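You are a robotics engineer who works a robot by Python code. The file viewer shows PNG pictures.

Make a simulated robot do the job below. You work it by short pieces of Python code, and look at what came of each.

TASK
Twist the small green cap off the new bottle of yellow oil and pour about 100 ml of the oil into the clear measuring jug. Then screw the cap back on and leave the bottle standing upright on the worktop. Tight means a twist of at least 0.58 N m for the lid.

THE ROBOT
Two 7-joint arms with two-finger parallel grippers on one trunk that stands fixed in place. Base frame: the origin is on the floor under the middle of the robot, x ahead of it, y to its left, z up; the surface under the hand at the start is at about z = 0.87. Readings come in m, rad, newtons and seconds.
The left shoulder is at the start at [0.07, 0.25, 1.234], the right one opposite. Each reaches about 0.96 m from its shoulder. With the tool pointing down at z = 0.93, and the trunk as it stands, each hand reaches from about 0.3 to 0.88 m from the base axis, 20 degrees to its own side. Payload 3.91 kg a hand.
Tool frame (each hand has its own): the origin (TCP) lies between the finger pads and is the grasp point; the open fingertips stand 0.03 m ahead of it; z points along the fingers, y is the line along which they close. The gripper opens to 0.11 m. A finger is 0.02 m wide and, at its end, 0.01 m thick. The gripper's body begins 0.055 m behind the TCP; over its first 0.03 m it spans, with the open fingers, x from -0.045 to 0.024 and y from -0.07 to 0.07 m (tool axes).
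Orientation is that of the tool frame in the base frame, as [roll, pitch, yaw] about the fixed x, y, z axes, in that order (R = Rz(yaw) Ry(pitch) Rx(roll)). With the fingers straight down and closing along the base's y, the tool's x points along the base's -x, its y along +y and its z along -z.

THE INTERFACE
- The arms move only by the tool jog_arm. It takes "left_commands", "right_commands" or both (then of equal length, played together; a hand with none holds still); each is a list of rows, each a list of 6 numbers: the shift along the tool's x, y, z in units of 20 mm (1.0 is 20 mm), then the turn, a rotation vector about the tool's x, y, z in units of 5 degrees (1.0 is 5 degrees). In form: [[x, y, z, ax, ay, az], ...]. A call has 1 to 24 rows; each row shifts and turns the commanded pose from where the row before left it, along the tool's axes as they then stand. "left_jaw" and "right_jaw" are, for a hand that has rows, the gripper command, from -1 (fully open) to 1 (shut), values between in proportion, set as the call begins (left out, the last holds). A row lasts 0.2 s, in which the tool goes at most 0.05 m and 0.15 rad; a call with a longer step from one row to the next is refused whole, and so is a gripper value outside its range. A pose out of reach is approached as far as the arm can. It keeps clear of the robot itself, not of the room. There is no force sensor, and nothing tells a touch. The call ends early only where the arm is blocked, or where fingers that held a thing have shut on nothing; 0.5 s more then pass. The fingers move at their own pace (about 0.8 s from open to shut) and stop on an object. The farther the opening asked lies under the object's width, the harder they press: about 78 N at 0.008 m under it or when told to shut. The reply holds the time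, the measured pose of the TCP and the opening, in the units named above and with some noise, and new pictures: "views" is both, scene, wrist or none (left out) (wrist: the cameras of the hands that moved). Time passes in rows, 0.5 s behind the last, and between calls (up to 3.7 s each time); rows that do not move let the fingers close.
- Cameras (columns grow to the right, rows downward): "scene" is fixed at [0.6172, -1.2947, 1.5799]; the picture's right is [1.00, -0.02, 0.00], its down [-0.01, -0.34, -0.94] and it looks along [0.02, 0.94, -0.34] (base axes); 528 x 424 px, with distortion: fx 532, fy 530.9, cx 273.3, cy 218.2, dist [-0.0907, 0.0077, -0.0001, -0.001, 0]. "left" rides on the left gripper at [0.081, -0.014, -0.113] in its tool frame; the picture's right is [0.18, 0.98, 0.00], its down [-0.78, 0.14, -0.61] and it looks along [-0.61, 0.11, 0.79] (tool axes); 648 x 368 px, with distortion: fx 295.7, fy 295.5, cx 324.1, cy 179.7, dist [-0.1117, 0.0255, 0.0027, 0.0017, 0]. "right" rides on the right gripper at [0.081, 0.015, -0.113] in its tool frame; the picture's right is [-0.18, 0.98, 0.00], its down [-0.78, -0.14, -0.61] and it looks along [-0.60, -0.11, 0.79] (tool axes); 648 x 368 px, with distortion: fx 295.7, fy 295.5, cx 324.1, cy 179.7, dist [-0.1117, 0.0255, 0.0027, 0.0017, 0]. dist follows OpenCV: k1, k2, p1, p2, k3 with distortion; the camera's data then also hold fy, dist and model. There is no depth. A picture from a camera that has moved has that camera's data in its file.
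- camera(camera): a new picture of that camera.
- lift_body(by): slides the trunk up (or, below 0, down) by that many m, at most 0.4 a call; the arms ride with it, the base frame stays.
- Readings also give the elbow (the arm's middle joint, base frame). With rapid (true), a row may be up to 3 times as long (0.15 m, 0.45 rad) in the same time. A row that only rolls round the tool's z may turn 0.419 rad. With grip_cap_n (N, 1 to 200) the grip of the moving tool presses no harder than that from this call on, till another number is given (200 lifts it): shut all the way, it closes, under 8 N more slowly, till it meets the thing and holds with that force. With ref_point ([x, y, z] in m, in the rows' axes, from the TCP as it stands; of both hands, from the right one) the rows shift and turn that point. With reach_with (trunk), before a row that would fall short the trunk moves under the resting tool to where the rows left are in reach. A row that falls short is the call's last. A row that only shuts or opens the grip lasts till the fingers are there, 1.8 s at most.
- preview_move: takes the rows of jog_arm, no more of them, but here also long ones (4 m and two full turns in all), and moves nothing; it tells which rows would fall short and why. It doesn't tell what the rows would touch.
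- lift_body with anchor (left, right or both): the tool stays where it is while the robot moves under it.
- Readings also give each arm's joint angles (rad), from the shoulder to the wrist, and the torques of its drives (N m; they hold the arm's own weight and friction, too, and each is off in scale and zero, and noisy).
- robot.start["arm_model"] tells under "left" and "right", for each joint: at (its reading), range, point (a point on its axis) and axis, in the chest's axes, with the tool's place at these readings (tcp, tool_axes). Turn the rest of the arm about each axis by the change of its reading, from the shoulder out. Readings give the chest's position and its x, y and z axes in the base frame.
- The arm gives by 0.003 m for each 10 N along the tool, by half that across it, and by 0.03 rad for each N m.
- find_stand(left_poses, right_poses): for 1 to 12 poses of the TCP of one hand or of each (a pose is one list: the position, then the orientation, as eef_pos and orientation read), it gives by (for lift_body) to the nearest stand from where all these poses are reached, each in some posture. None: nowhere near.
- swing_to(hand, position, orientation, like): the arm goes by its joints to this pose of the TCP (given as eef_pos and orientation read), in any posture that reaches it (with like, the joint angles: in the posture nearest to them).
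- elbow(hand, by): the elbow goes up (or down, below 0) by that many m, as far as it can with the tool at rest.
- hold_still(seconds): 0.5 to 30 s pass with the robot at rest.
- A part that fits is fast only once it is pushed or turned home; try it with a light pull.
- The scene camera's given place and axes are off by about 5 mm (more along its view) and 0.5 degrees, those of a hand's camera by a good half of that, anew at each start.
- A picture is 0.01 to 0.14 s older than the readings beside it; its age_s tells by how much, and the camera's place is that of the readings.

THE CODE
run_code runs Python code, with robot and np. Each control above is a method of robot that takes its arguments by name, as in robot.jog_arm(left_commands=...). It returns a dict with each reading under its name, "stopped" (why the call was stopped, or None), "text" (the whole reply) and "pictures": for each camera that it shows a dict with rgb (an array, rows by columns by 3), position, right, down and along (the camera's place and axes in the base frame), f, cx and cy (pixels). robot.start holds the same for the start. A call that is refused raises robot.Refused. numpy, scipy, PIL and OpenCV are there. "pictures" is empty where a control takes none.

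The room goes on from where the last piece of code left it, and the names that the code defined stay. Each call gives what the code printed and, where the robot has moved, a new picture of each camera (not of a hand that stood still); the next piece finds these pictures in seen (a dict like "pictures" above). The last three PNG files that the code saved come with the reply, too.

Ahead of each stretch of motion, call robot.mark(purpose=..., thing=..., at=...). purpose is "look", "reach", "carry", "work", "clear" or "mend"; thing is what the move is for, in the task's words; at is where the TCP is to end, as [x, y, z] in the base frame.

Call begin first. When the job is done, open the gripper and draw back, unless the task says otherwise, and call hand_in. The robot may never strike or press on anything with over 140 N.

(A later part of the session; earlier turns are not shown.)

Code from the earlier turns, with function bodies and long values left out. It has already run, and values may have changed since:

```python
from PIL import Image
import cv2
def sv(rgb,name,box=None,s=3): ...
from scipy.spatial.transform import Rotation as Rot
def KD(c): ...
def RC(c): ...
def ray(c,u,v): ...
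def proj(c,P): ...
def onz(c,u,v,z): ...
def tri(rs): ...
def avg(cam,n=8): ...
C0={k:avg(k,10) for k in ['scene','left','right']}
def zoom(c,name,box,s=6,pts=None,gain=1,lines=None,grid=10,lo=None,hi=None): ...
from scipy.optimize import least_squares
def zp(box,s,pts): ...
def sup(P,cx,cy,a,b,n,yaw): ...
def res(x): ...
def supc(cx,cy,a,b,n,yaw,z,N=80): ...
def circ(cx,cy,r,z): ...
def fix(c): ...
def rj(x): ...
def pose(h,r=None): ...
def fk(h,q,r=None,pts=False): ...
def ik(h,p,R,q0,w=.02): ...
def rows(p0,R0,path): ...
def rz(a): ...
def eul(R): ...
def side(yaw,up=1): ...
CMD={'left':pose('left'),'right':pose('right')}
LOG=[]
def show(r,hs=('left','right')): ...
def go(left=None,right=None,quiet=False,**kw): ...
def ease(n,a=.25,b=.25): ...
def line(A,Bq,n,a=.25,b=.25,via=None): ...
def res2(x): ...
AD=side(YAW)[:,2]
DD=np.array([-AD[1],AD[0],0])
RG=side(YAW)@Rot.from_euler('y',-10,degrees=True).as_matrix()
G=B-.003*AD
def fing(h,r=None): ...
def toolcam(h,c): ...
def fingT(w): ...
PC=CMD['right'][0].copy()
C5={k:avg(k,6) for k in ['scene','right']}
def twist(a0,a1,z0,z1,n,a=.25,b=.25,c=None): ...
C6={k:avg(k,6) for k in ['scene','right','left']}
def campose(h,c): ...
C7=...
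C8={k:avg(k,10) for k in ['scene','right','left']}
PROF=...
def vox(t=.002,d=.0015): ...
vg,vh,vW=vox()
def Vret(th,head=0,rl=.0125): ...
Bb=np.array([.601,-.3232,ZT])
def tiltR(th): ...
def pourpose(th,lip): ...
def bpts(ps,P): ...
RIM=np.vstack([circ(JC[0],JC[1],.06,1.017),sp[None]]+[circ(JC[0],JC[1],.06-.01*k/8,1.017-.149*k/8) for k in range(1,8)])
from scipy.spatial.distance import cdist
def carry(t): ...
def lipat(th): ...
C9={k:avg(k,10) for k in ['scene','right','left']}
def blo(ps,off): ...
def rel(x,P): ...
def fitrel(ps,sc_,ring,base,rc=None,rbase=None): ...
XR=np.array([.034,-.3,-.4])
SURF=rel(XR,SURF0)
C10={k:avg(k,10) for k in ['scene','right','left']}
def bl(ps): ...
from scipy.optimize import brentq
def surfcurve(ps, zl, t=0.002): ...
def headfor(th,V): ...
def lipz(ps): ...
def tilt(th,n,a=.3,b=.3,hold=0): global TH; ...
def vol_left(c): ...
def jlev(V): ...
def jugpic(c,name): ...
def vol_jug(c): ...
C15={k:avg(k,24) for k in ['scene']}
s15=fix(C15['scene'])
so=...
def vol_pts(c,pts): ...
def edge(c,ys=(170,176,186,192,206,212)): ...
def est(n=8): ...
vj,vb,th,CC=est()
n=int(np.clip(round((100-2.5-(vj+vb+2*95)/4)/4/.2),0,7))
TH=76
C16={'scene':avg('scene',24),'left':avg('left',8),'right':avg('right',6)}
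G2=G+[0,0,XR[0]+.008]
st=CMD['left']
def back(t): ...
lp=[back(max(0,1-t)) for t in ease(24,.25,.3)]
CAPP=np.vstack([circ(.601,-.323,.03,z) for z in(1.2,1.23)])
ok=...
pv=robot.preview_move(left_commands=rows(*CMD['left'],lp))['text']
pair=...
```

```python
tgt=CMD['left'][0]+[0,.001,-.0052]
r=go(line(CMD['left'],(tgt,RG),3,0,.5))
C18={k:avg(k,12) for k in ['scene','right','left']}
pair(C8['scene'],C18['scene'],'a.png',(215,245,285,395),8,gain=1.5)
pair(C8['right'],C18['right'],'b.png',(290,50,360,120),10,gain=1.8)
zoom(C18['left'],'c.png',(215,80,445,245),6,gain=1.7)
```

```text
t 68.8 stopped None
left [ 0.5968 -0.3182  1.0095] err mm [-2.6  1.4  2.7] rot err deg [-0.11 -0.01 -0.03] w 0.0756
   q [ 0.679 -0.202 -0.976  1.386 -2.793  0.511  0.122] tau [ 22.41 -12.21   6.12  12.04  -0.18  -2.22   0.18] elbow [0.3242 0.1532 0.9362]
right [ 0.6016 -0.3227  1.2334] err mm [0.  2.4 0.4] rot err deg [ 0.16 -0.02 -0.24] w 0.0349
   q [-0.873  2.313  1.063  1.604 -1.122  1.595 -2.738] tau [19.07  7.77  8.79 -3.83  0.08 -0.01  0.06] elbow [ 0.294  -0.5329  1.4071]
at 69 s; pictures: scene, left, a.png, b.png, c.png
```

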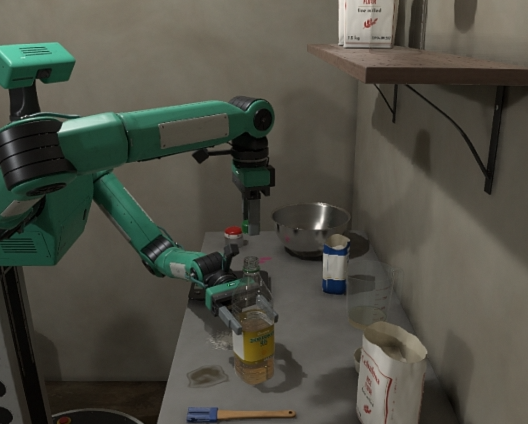

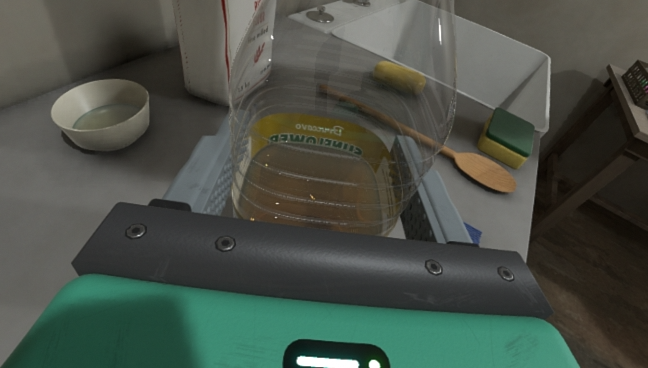

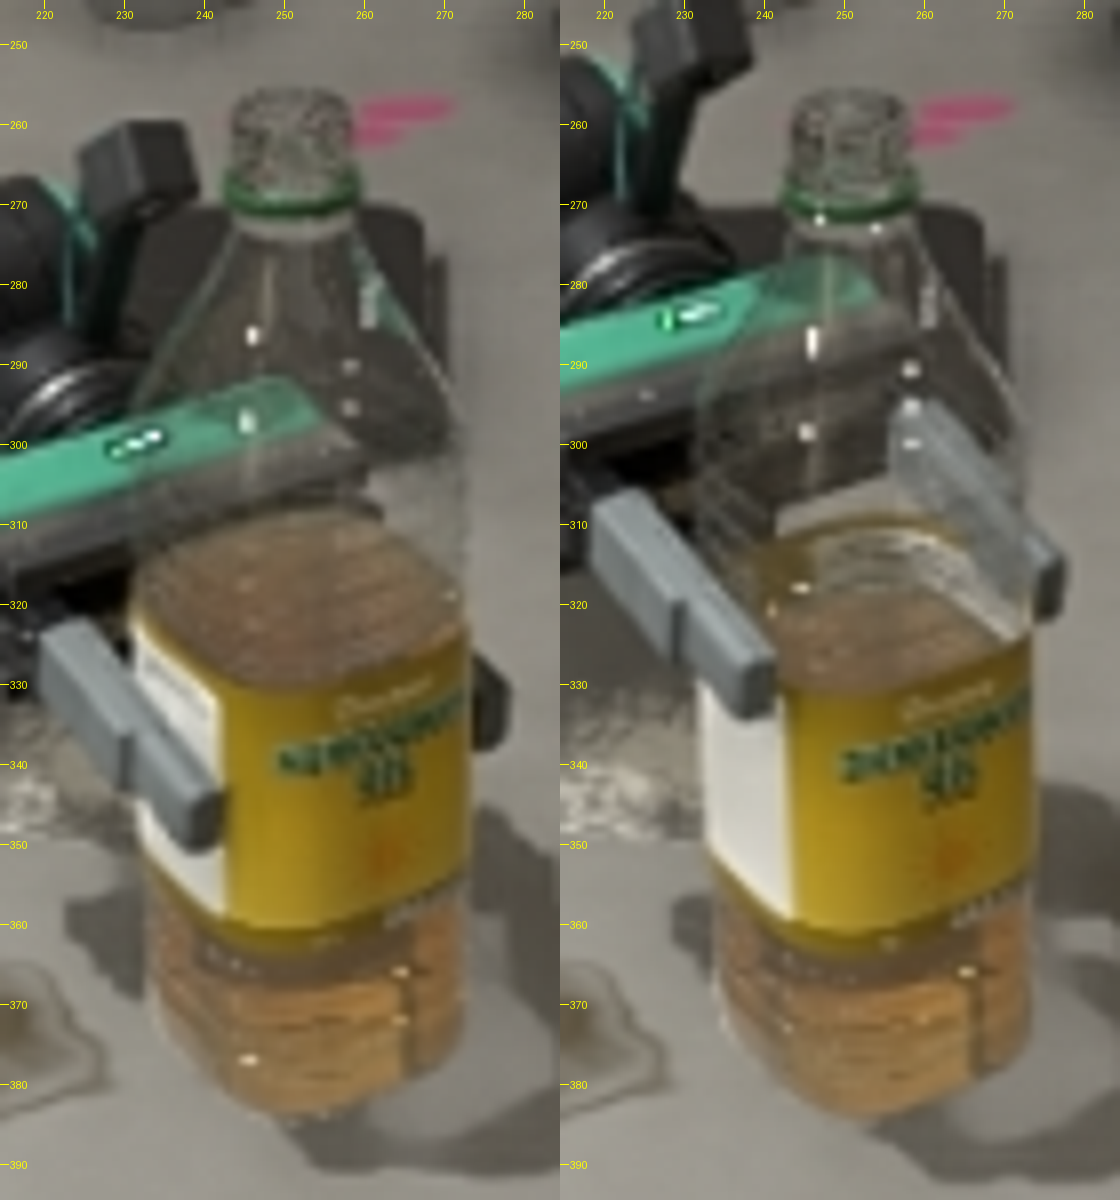

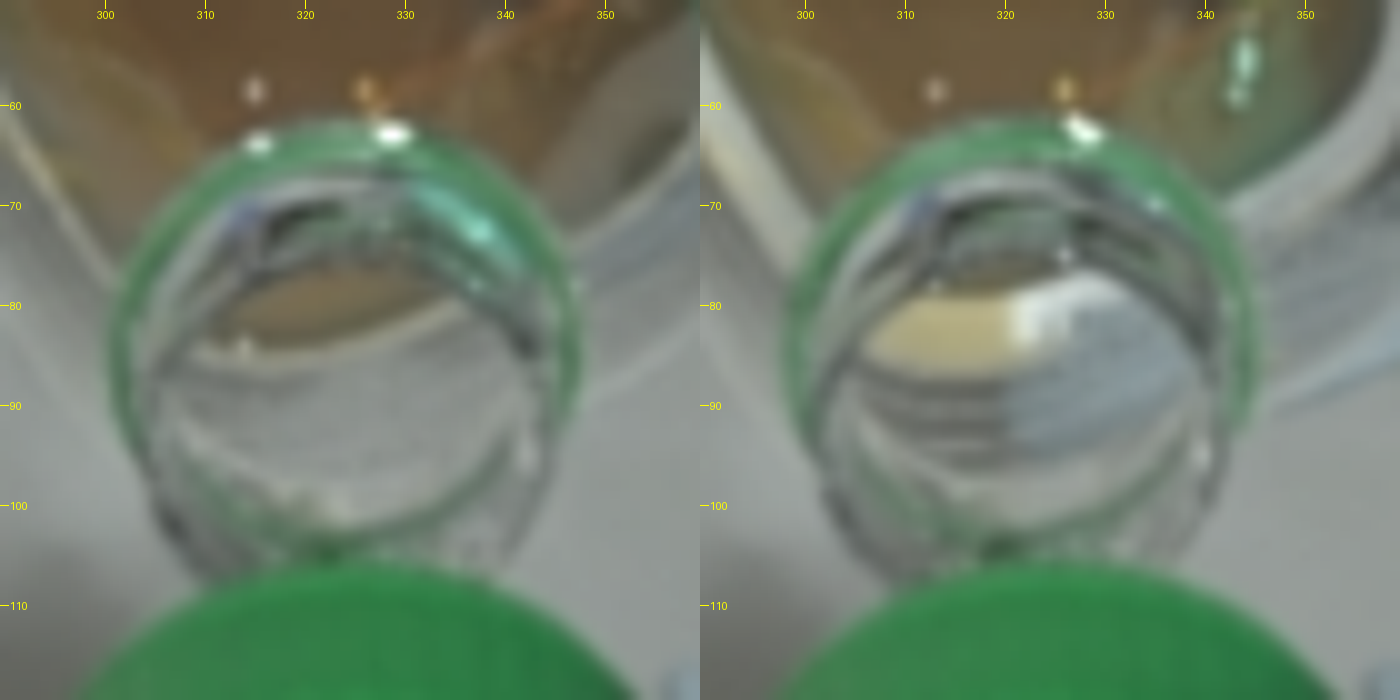

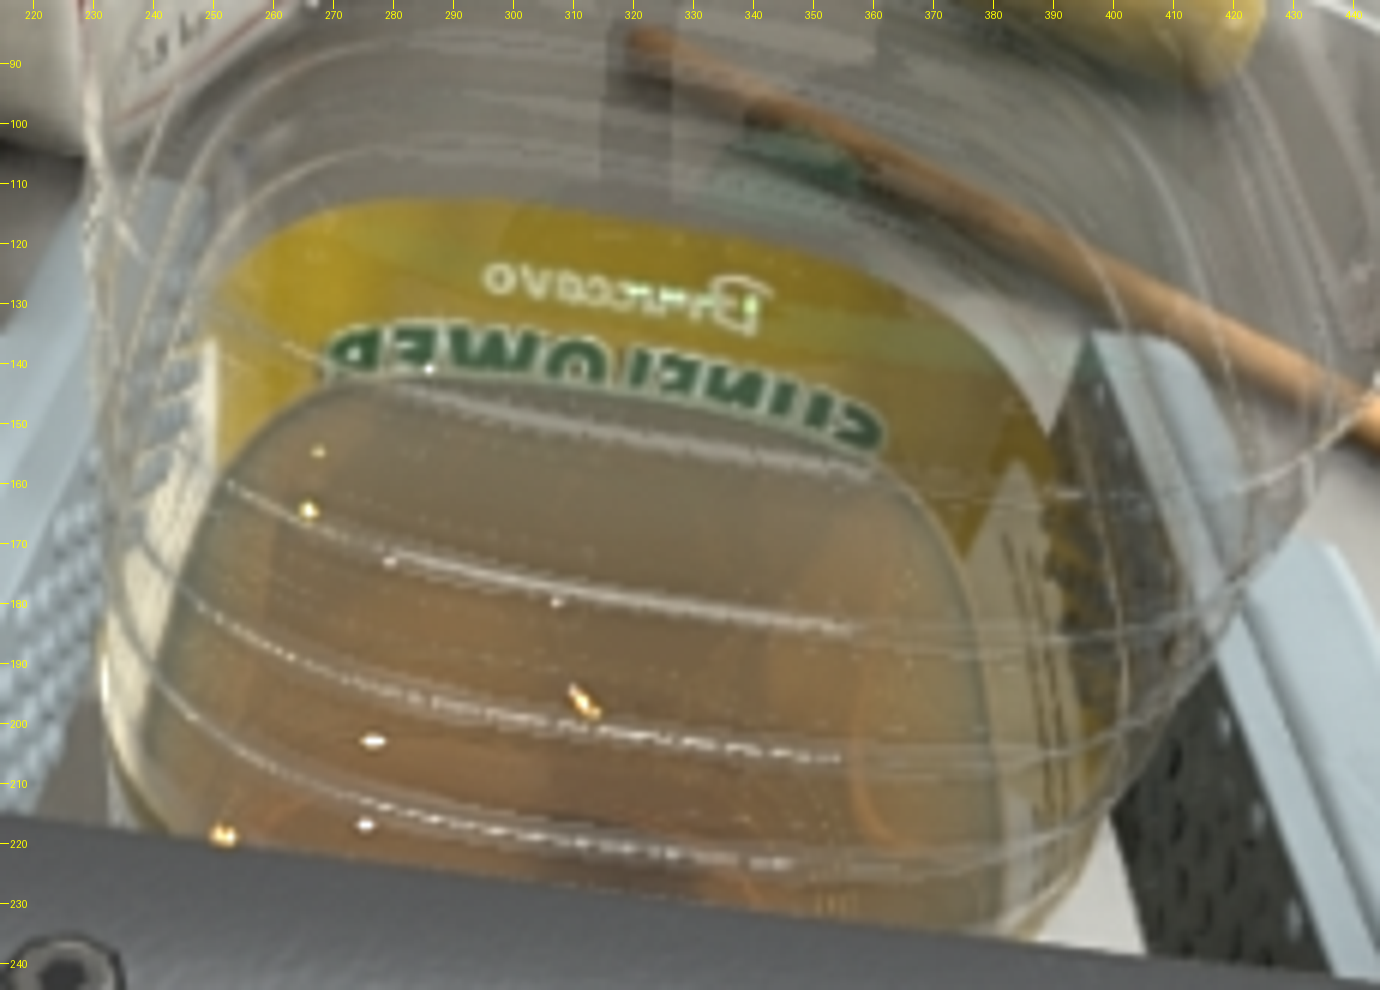

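```python
def wallz(c,u,v,w):
    T=toolcam('left',c);p,d=ray(T,u,v);p=G+RG@p-Bb;d=RG@d;return (p+d*(w-p@AD)/(d@AD))[2]
print('now: label top - oil',wallz(C18['left'],318,115,.041)-wallz(C18['left'],314,144.3,.0395),'before: oil - label top',wallz(C8['left'],325,174.5,-.0395)-wallz(C8['left'],324,184,-.041))
Rc=CMD['right'][1];PC0=PC.copy();PC=PC0+Rc@[.0004,-.002,0]
robot.mark(purpose='carry',thing='small green cap',at=(PC+[0,0,.0095]).tolist())
rp=line(CMD['right'],(PC+[0,0,.0095],Rc),12,.2,.7,via=PC+[0,0,.045])
lp=line(CMD['left'],(CMD['left'][0]+[0,0,-.001],RG),12)
r=go(lp,rp)
C19={k:avg(k,8) for k in ['scene','right','left']}
pair(C7['scene'],C19['scene'],'a.png',(225,230,280,290),11,gain=1.6)
pair(C7['right'],C19['right'],'b.png',(275,80,375,190),7,gain=2.2)
```

```text
now: label top - oil 0.021302605332097033 before: oil - label top 0.002629932210272634
t 71.5 stopped None
left [ 0.5969 -0.318   1.0095] err mm [-2.5  1.6  3.7] rot err deg [-0.11 -0.01 -0.03] w 0.0756
   q [ 0.681 -0.202 -0.976  1.384 -2.793  0.511  0.12 ] tau [ 19.   -12.33   4.94   9.07   0.    -1.19   0.26] elbow [0.3228 0.1549 0.9433]
right [ 0.6019 -0.3251  1.1678] err mm [0.2 2.  0.3] rot err deg [ 0.03  0.01 -0.24] w 0.0349
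   q [-0.948  2.279  1.023  1.674 -1.189  1.484 -2.714] tau [19.54  7.56  9.18 -3.77  0.08 -0.09  0.06] elbow [ 0.2985 -0.5424  1.3849]
at 72 s; pictures: scene, right, a.png, b.png
```

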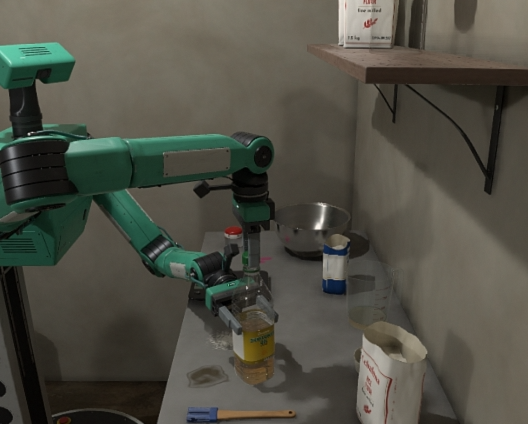

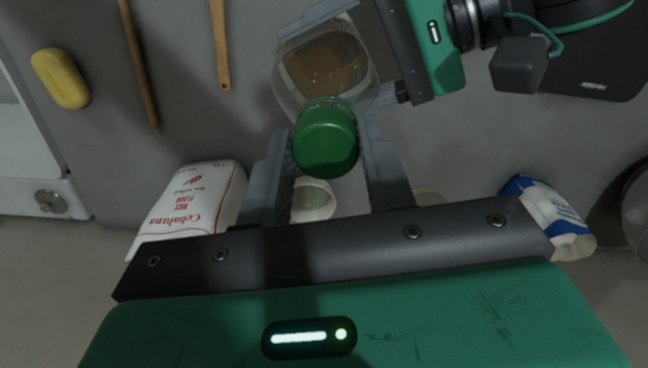

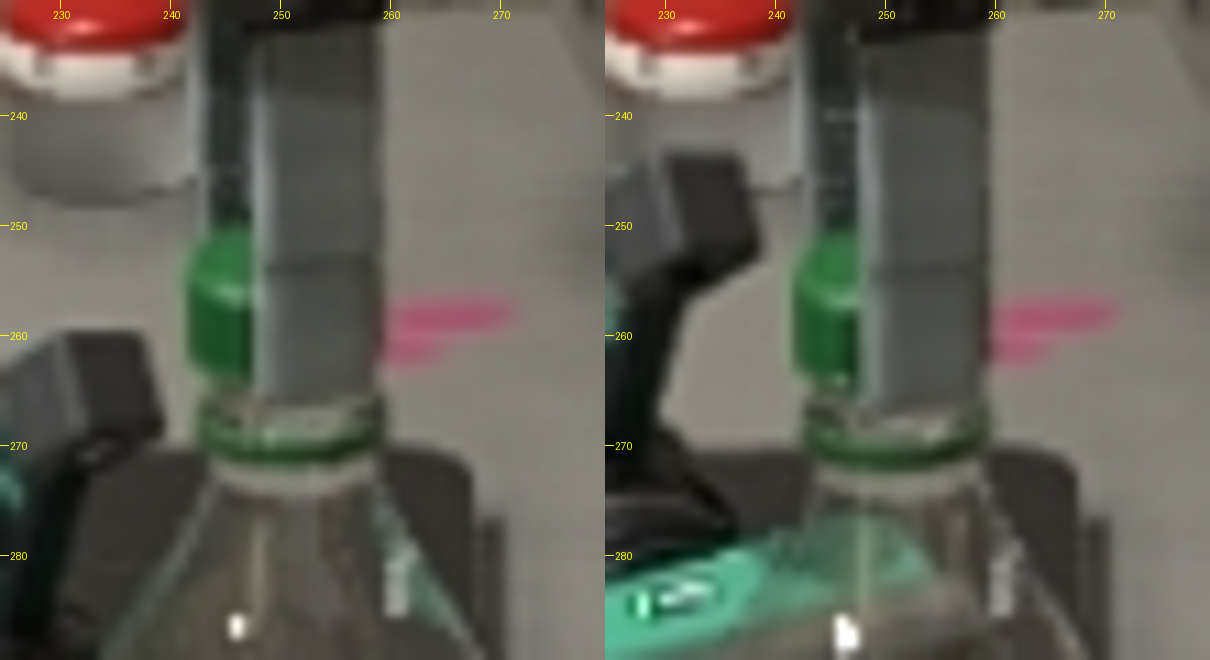

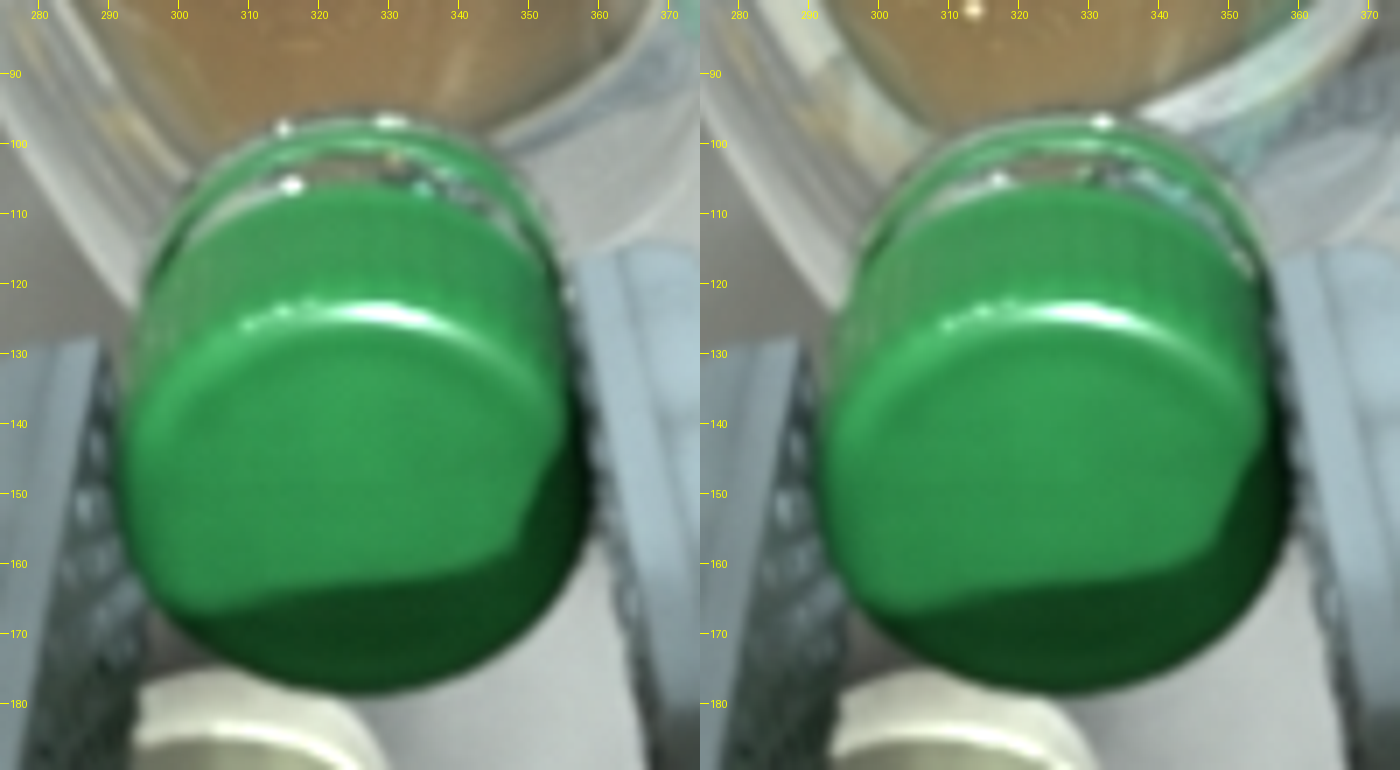

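```python
robot.mark(purpose='work',thing='small green cap',at=PC.tolist())
PC=PC+[0,.0003,0]
path=[(PC+[0,0,z],Rc) for z in(.0075,.0055,.0042)]+twist(15,-210,.0042,.0002,21,.2,.2)
r=go(right=path,rapid=True,right_jaw=1,grip_cap_n=55)
C20={k:avg(k,8) for k in ['scene','right','left']}
pair(C6['scene'],C20['scene'],'a.png',(225,230,280,290),11,gain=1.6)
pair(C6['right'],C20['right'],'b.png',(275,80,375,190),7,gain=2.6)
```

```text
t 76.7 stopped None
left [ 0.5969 -0.318   1.0093] err mm [-2.5  1.6  3.5] rot err deg [-0.29  0.37 -0.05] w 0.0756
   q [ 0.681 -0.202 -0.976  1.382 -2.787  0.511  0.122] tau [ 19.35 -10.28   3.86   9.99  -0.22  -1.04  -0.2 ] elbow [0.3226 0.1528 0.9389]
right [ 0.6011 -0.3239  1.1607] err mm [-0.6  2.9  2.5] rot err deg [-0.24 -0.12 -0.14] w 0.035
   q [-0.752  2.409  0.682  1.681 -1.012  1.286  1.124] tau [17.47  7.98  7.12 -3.59  0.57  0.36  0.05] elbow [ 0.2891 -0.5097  1.4455]
at 77 s; pictures: scene, right, a.png, b.png
```

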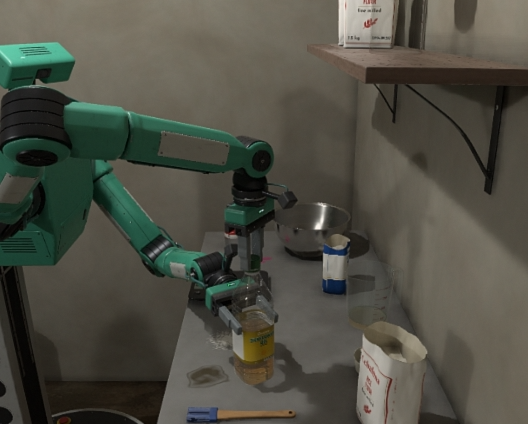

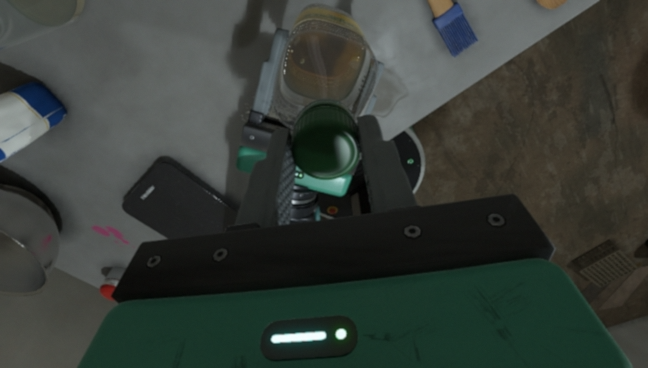

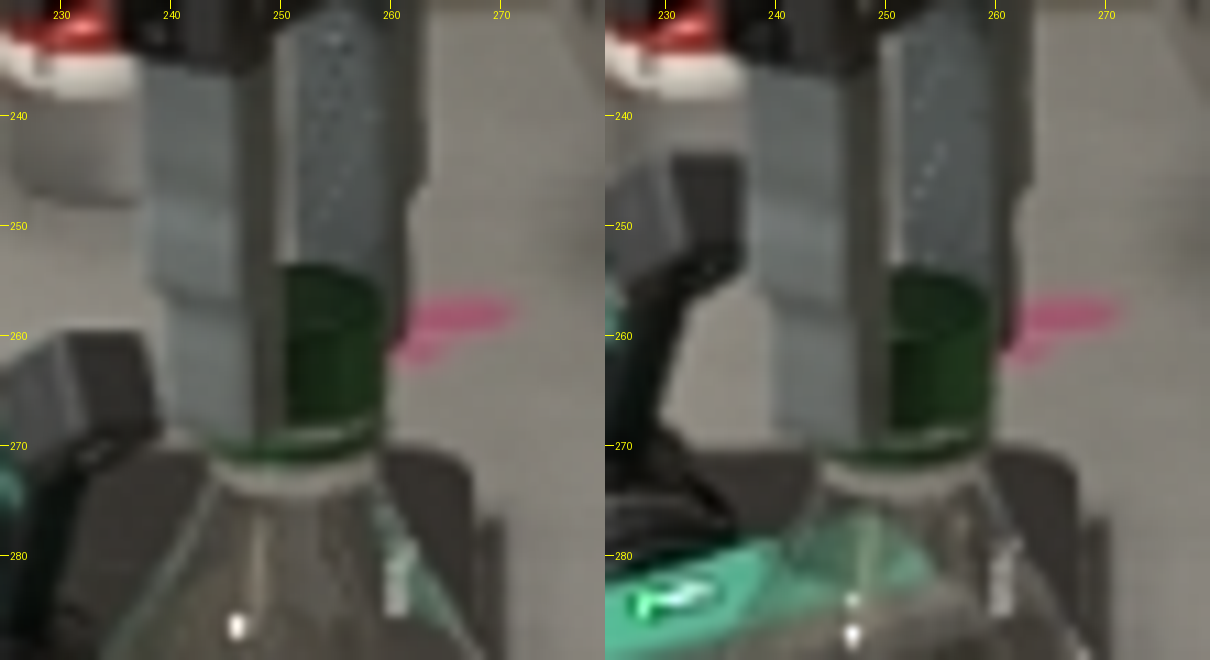

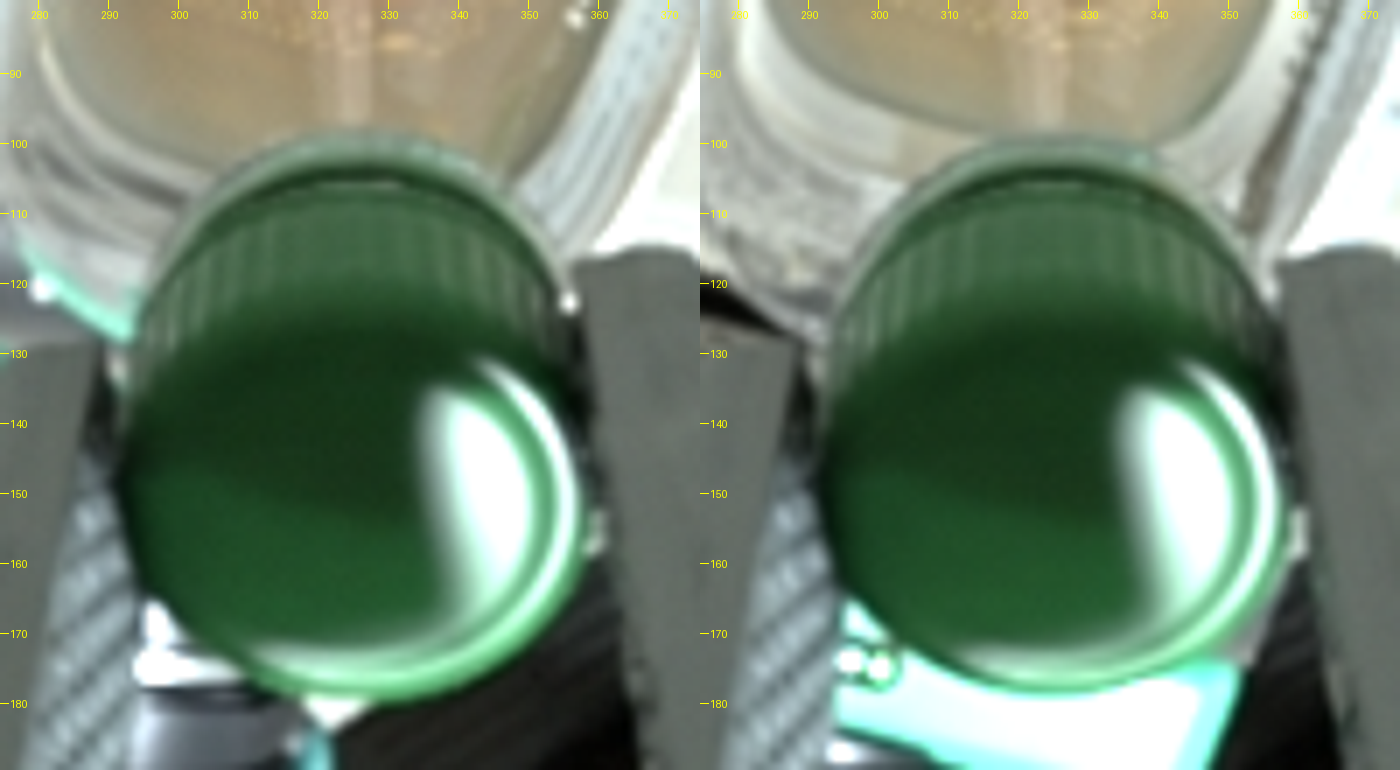

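```python
ANG=-210;ZO=.0002
def scr(a,z,n):
    global ANG,ZO
    r=go(right=twist(ANG,a,ZO,z,n,.2,.3),quiet=True);ANG,ZO=a,z
    e=np.degrees(Rot.from_matrix(pose('right')[1]@CMD['right'][1].T).as_rotvec())[2];tq=r['right_joint torques'][6]-.07
    print(a,'tau7',round(tq,2),'lag deg',round(e,2),'q7',r['right_joint angles'][6],'z',r['right_eef_pos'][2],'w',r['right_gripper_width'],r['left_gripper_width'],'L tau',r['left_joint torques'][4:],r['stopped']);return tq,e,r
tq,e,r=scr(-280,-.0005,10)
while tq<.9 and e<1.8 and ANG>-318 and not r['stopped']:
    step=8 if tq<.25 else 4
    tq,e,r=scr(max(ANG-step,-319),-.0005,2)
C21={k:avg(k,8) for k in ['scene','right','left']}
pair(C5['scene'],C21['scene'],'a.png',(225,230,280,290),11,gain=1.6)
pair(C5['right'],C21['right'],'b.png',(275,80,375,190),7,gain=2.2)
```

```text
-280 tau7 1.33 lag deg 0.48 q7 2.33 z 1.1602 w 0.0358 0.0752 L tau [-0.49, -0.61, 0.49] None
at 80 s; pictures: scene, right, left, a.png, b.png
```

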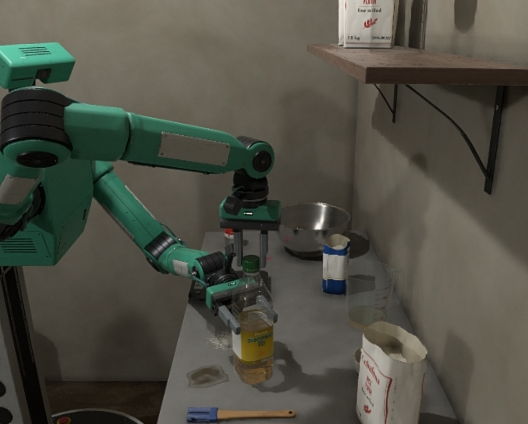

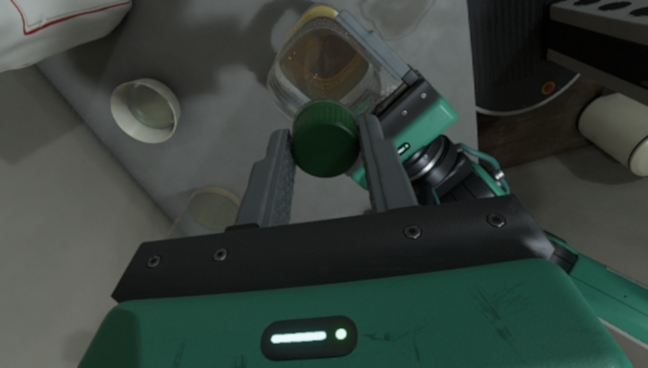

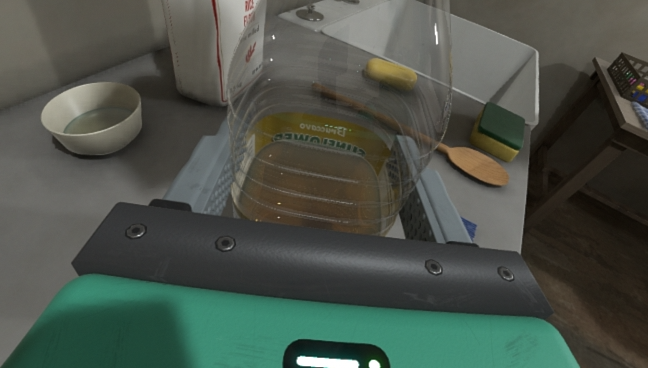

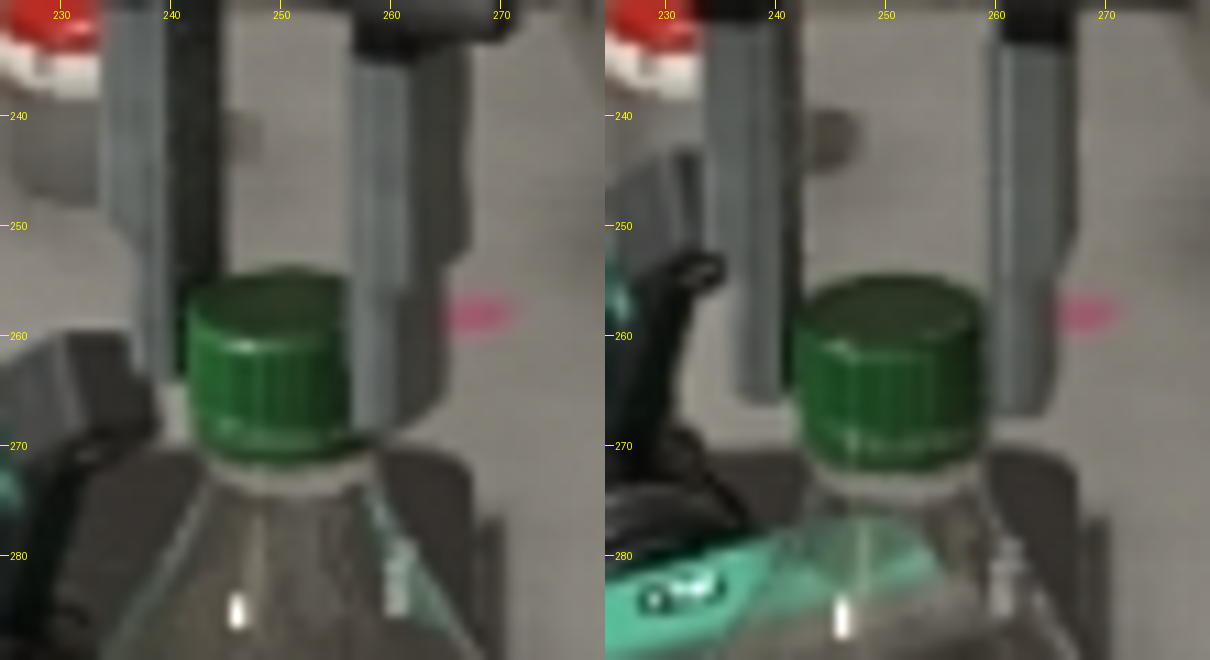

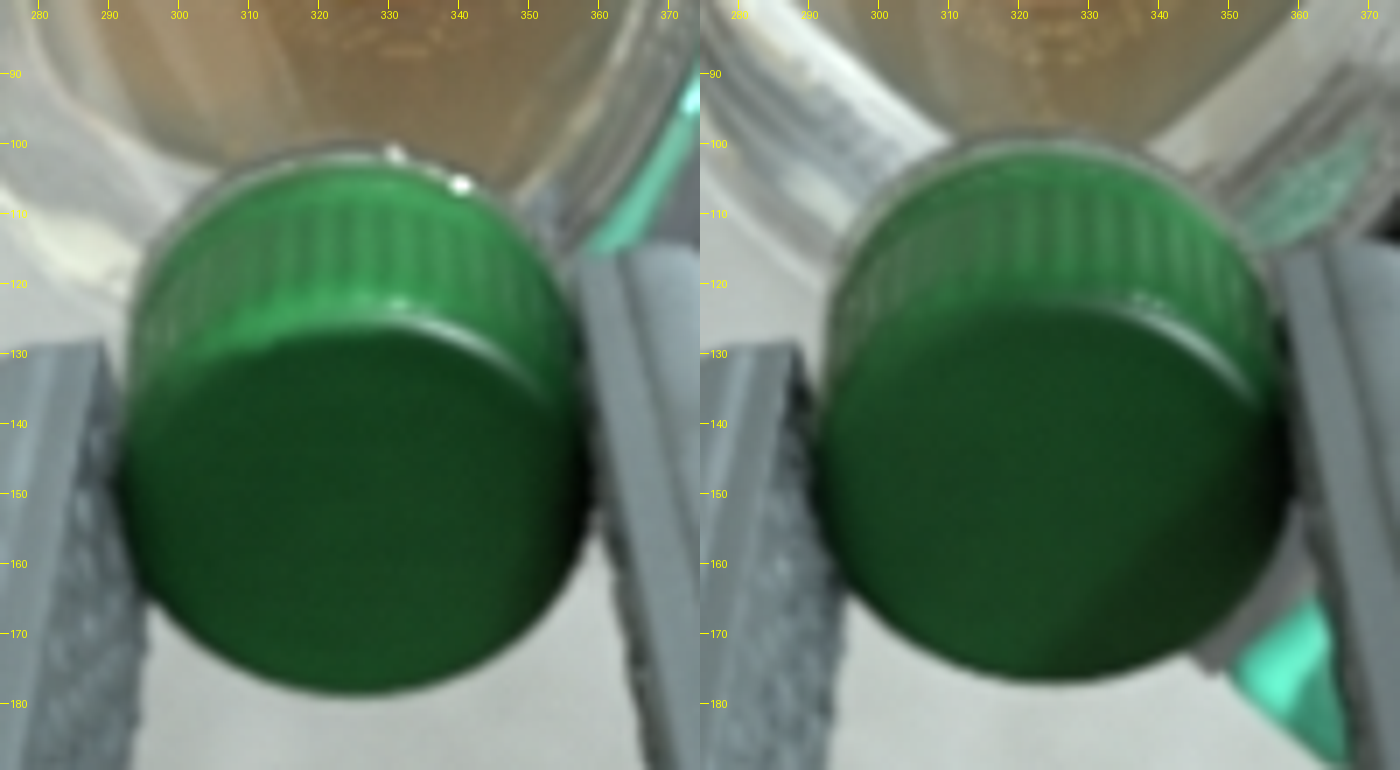

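```python
show(LOG[-1])
Rn=CMD['right'][1];UP=PC+[0,0,.05];REND=PC+[-.06,-.05,.13]
robot.mark(purpose='clear',thing='small green cap',at=REND.tolist())
r=go(right=[CMD['right']],right_jaw=-.4,grip_cap_n=200)
LEND=CMD['left'][0]-.135*AD+[0,0,.05]
robot.mark(purpose='clear',thing='bottle of yellow oil',at=LEND.tolist())
r=go([CMD['left']]*5,line(CMD['right'],(UP,Rn),5,.4,0),left_jaw=-1,right_jaw=-1)
if r['left_gripper_width']>.105 and not r['stopped']:
    lp=line(CMD['left'],(LEND,RG),12,.3,.3,via=CMD['left'][0]-.09*AD);rp=line(CMD['right'],(REND,Rn),12,.1,.4,via=UP+[0,0,.05])
    pv=robot.preview_move(left_commands=rows(*CMD['left'],lp),right_commands=rows(*CMD['right'],rp))['text'];print(pv)
    if 'every row' in pv: r=go(lp,rp)
C22={k:avg(k,12) for k in ['scene','right','left']}
pair(C0['scene'],C22['scene'],'a.png',(170,190,440,424),3,gain=1.4,grid=0)
pair(C0['scene'],C22['scene'],'b.png',(215,245,285,395),7,gain=1.5)
zoom(C22['left'],'c.png',(240,0,430,215),5,gain=1.4)
```

```text
t 79.5 stopped None
left [ 0.5957 -0.3189  1.0084] err mm [-3.7  0.7  2.6] rot err deg [-0.14 -0.07 -2.27] w 0.0752
   q [ 0.714 -0.178 -1.009  1.379 -2.716  0.489  0.099] tau [19.73 -8.95  5.78  7.94 -0.49 -0.61  0.49] elbow [0.3309 0.1637 0.9488]
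right [ 0.6012 -0.3238  1.1602] err mm [-0.5  3.   2.7] rot err deg [-0.05  0.39  0.48] w 0.0358
   q [-0.757  2.407  0.688  1.676 -1.007  1.292  2.33 ] tau [18.96  7.37  7.07 -5.85  0.44  0.17  1.4 ] elbow [ 0.2895 -0.5074  1.4467]
t 80.5 stopped None
left [ 0.5984 -0.3175  1.0103] err mm [-1.   2.1  4.5] rot err deg [-0.02 -0.27  0.13] w 0.0752
   q [ 0.675 -0.204 -0.974  1.386 -2.803  0.513  0.12 ] tau [ 19.19 -11.57   3.76   9.57   0.06  -0.93   0.31] elbow [0.321  0.1507 0.9372]
right [ 0.6003 -0.3248  1.1583] err mm [-1.4  2.   0.8] rot err deg [-0.33  0.09 -0.15] w 0.0774
   q [-0.752  2.41   0.681  1.681 -1.012  1.286  2.346] tau [19.86  7.56  8.03 -4.38  0.03 -0.03  0.13] elbow [ 0.2907 -0.5105  1.4472]
t 82.4 stopped None
left [ 0.5973 -0.3185  1.0077] err mm [-2.1  1.1  1.9] rot err deg [-0.02 -0.27  0.13] w 0.1101
   q [ 0.675 -0.204 -0.976  1.379 -2.801  0.508  0.119] tau [ 19.17 -10.51   4.31  10.33   0.    -1.42   0.25] elbow [0.3234 0.1513 0.9388]
right [ 0.6009 -0.3254  1.2093] err mm [-0.8  1.4  1.3] rot err deg [-0.33  0.09 -0.15] w 0.1098
   q [-0.698  2.419  0.714  1.634 -0.967  1.382  2.32 ] tau [19.16  8.59  7.95 -4.93  0.01 -0.02  0.05] elbow [ 0.2807 -0.505   1.4607]
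every row is in reach
t 85.1 stopped None
left [ 0.5284 -0.2032  1.0568] err mm [-0.5  1.3  1. ] rot err deg [ 0.02 -0.23  0.07] w 0.1101
   q [ 0.569  0.037 -0.935  1.895 -2.805  0.768  0.194] tau [16.95 -6.68  4.71  9.25 -0.28 -1.25  0.33] elbow [0.2954 0.2452 0.9016]
right [ 0.5414 -0.3753  1.2898] err mm [-0.3  1.5  1.8] rot err deg [-0.06 -0.02 -0.04] w 0.1098
   q [-0.485  2.279  0.705  1.688 -0.955  1.583  2.278] tau [15.88 12.21  8.15 -5.23  0.12  0.07  0.07] elbow [ 0.208  -0.5475  1.4656]
at 85 s; pictures: scene, right, left, a.png, b.png, c.png
```

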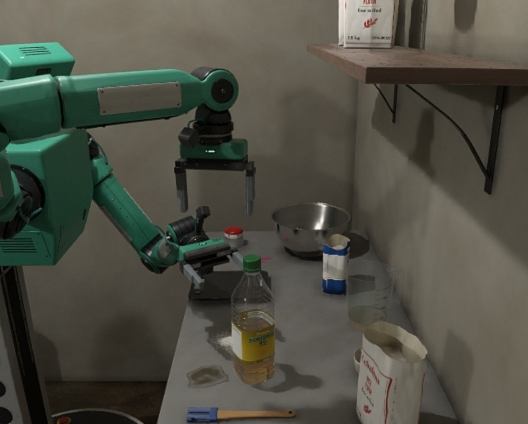

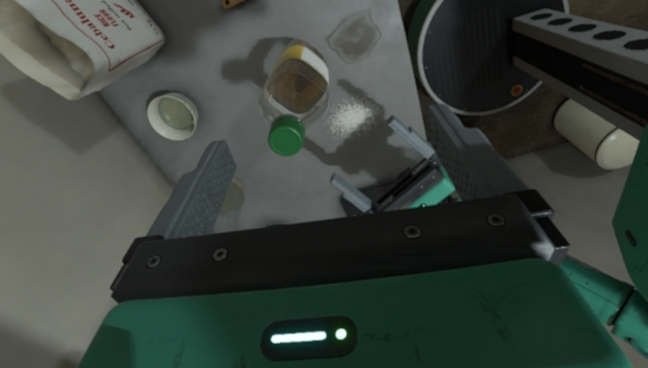

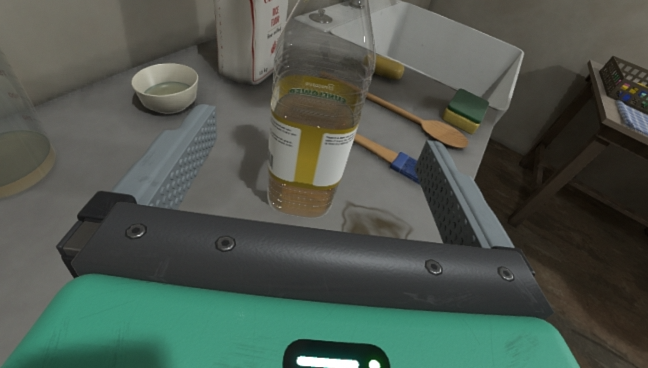

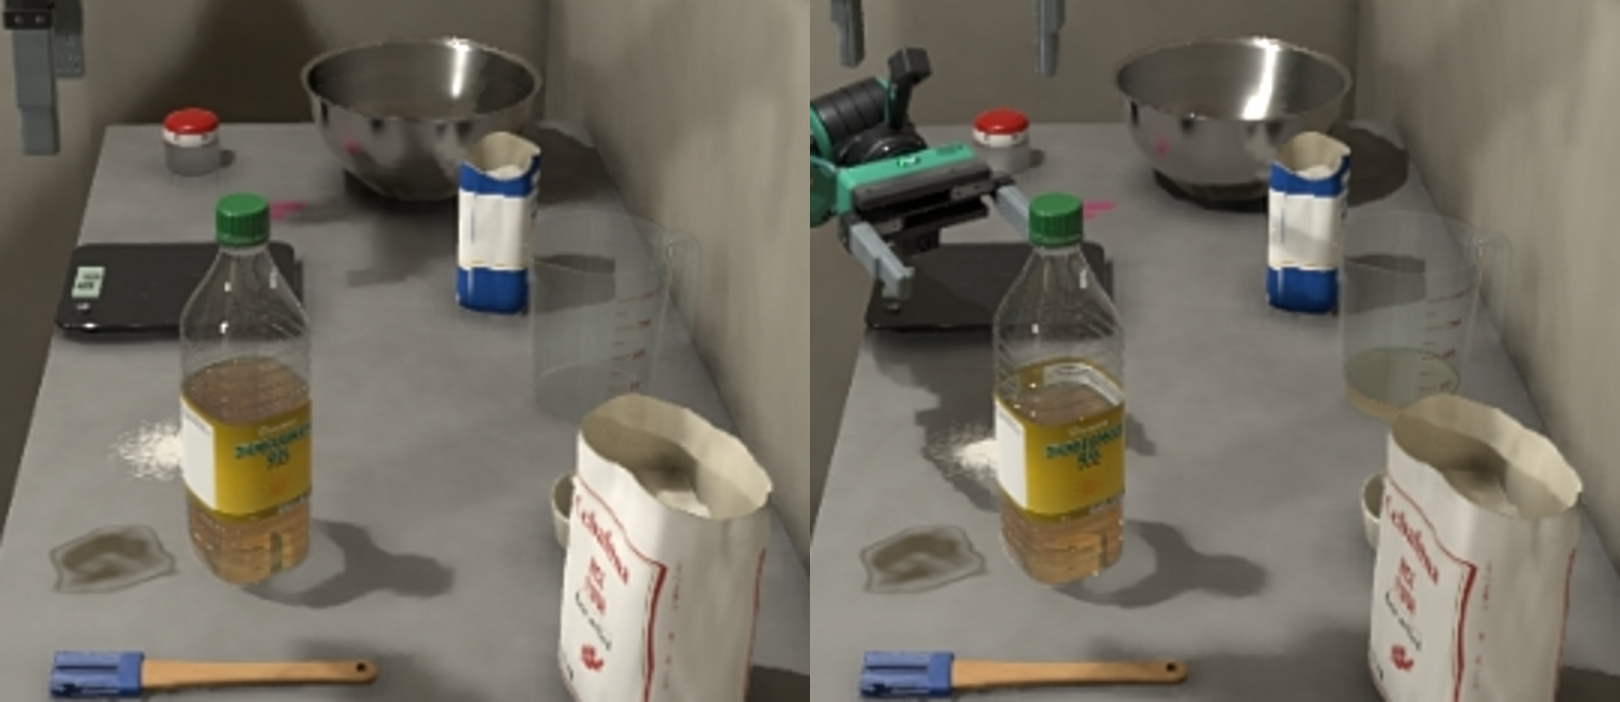

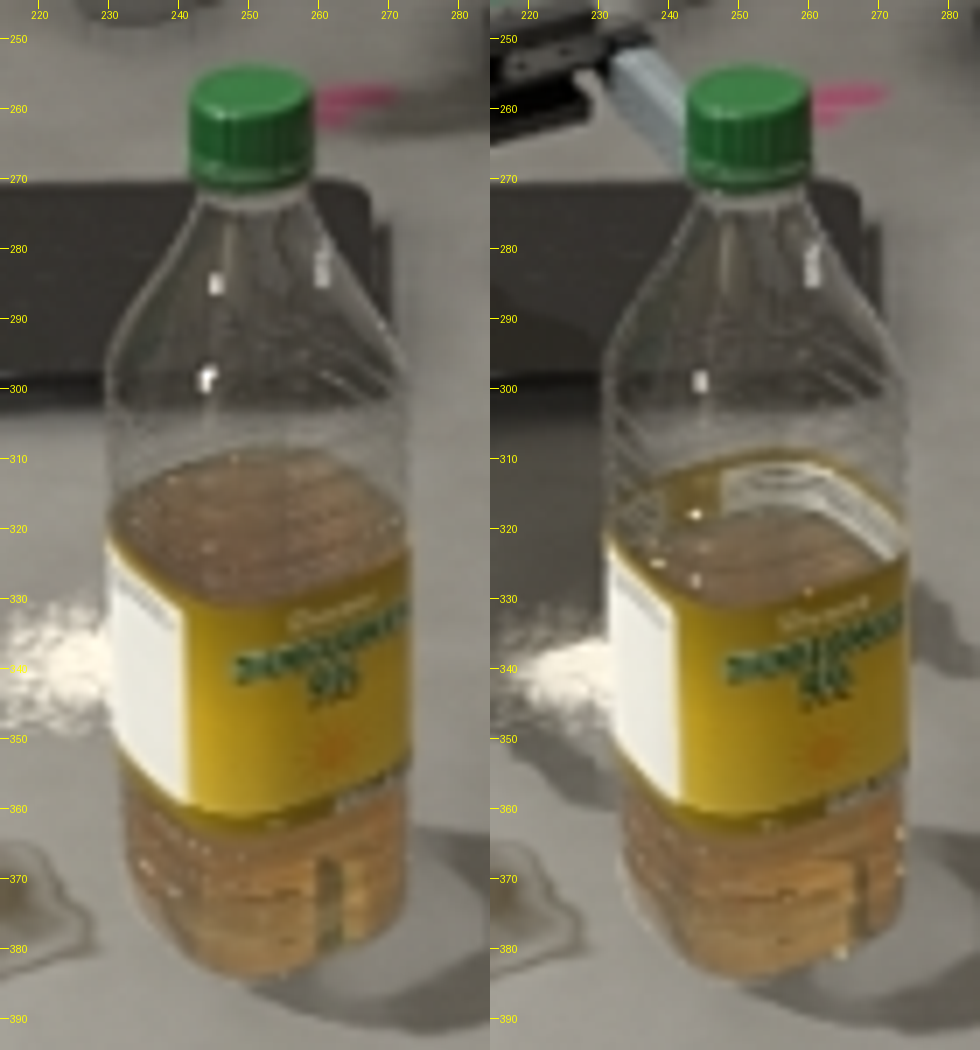

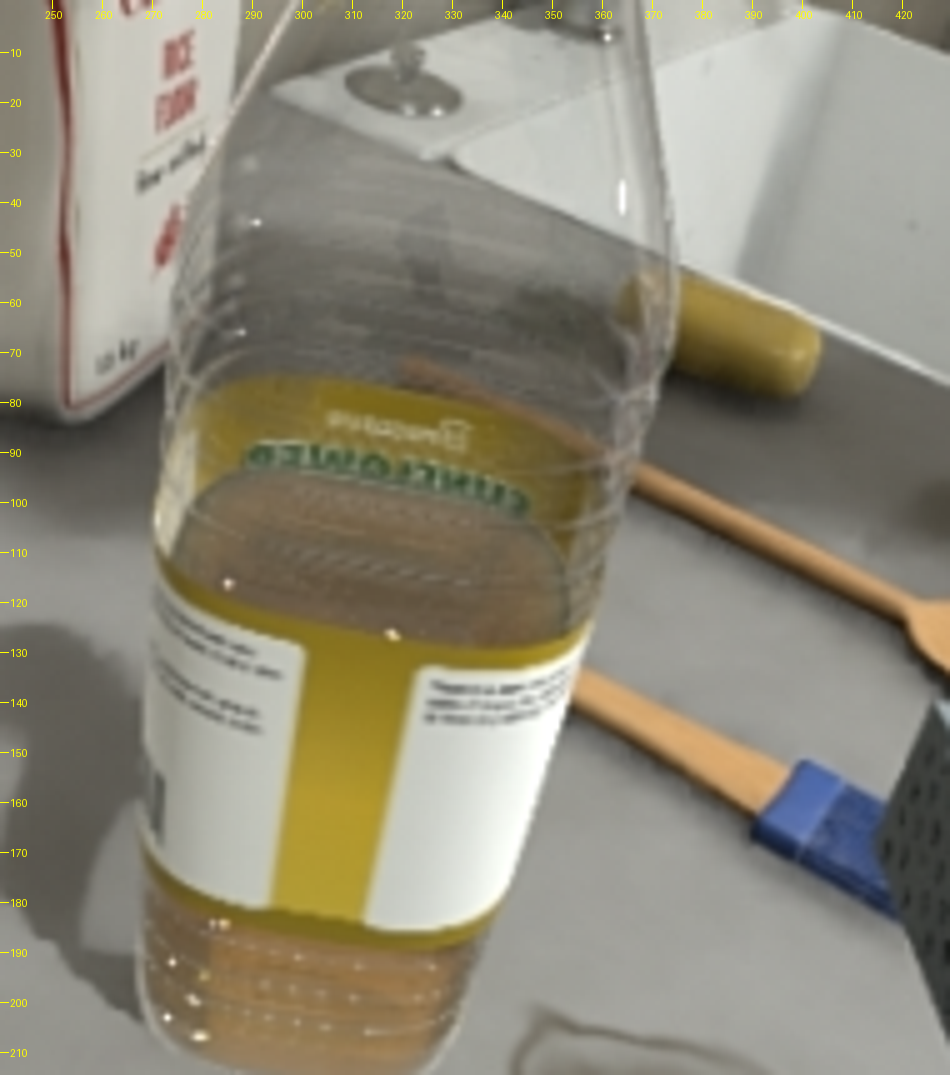

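```python
s22=fix(C22['scene']);L22=C22['left']
print('jug by oil depth',vol_jug(C22['scene']))
k=(proj(s22,[.603,-.283,.987])-proj(s22,[.603,-.283,1.007]))[0,1]/.02
print('bottle drop mm',(316.8-308.8)/k*1000,'ml',(316.8-308.8)/k*100*52)
zoom(L22,'a.png',(0,90,110,230),8,gain=1.8)
pair(C0['scene'],C22['scene'],'b.png',(175,250,240,310),9,gain=1.6)
```

```text
jug by oil depth 103.3824281711215
bottle drop mm 19.936406044533495 ml 103.66931143157417
at 85 s; pictures: a.png, b.png
```

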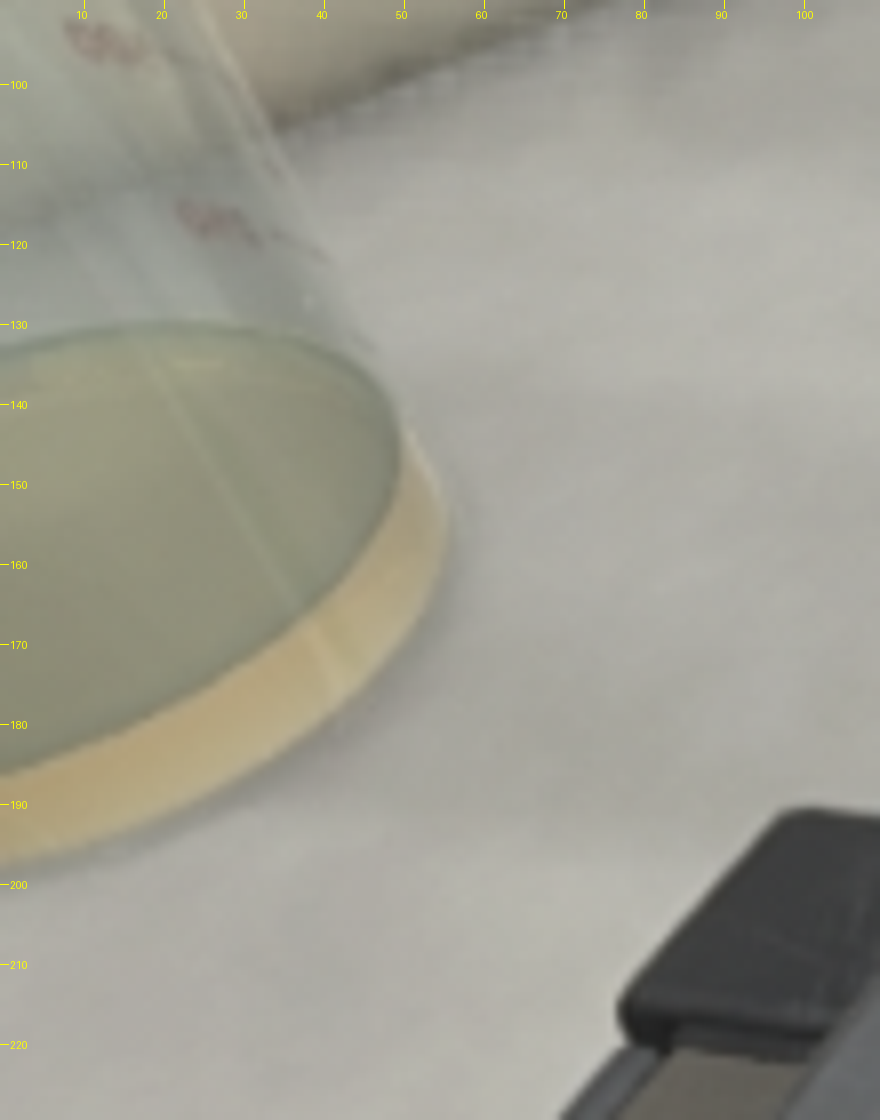

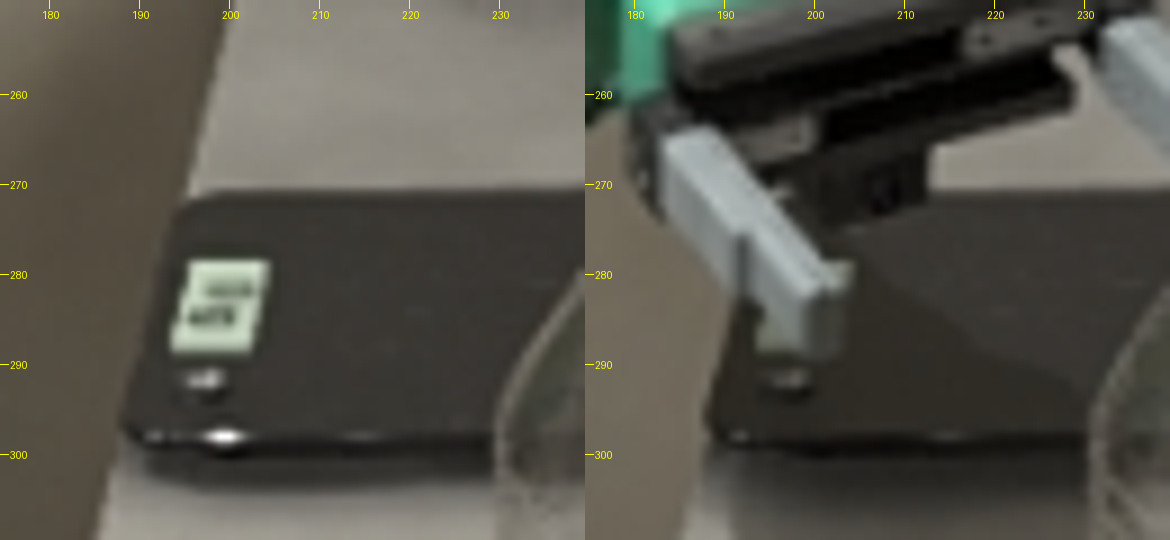

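Request:
hand_in()

```text
Handed in.
```

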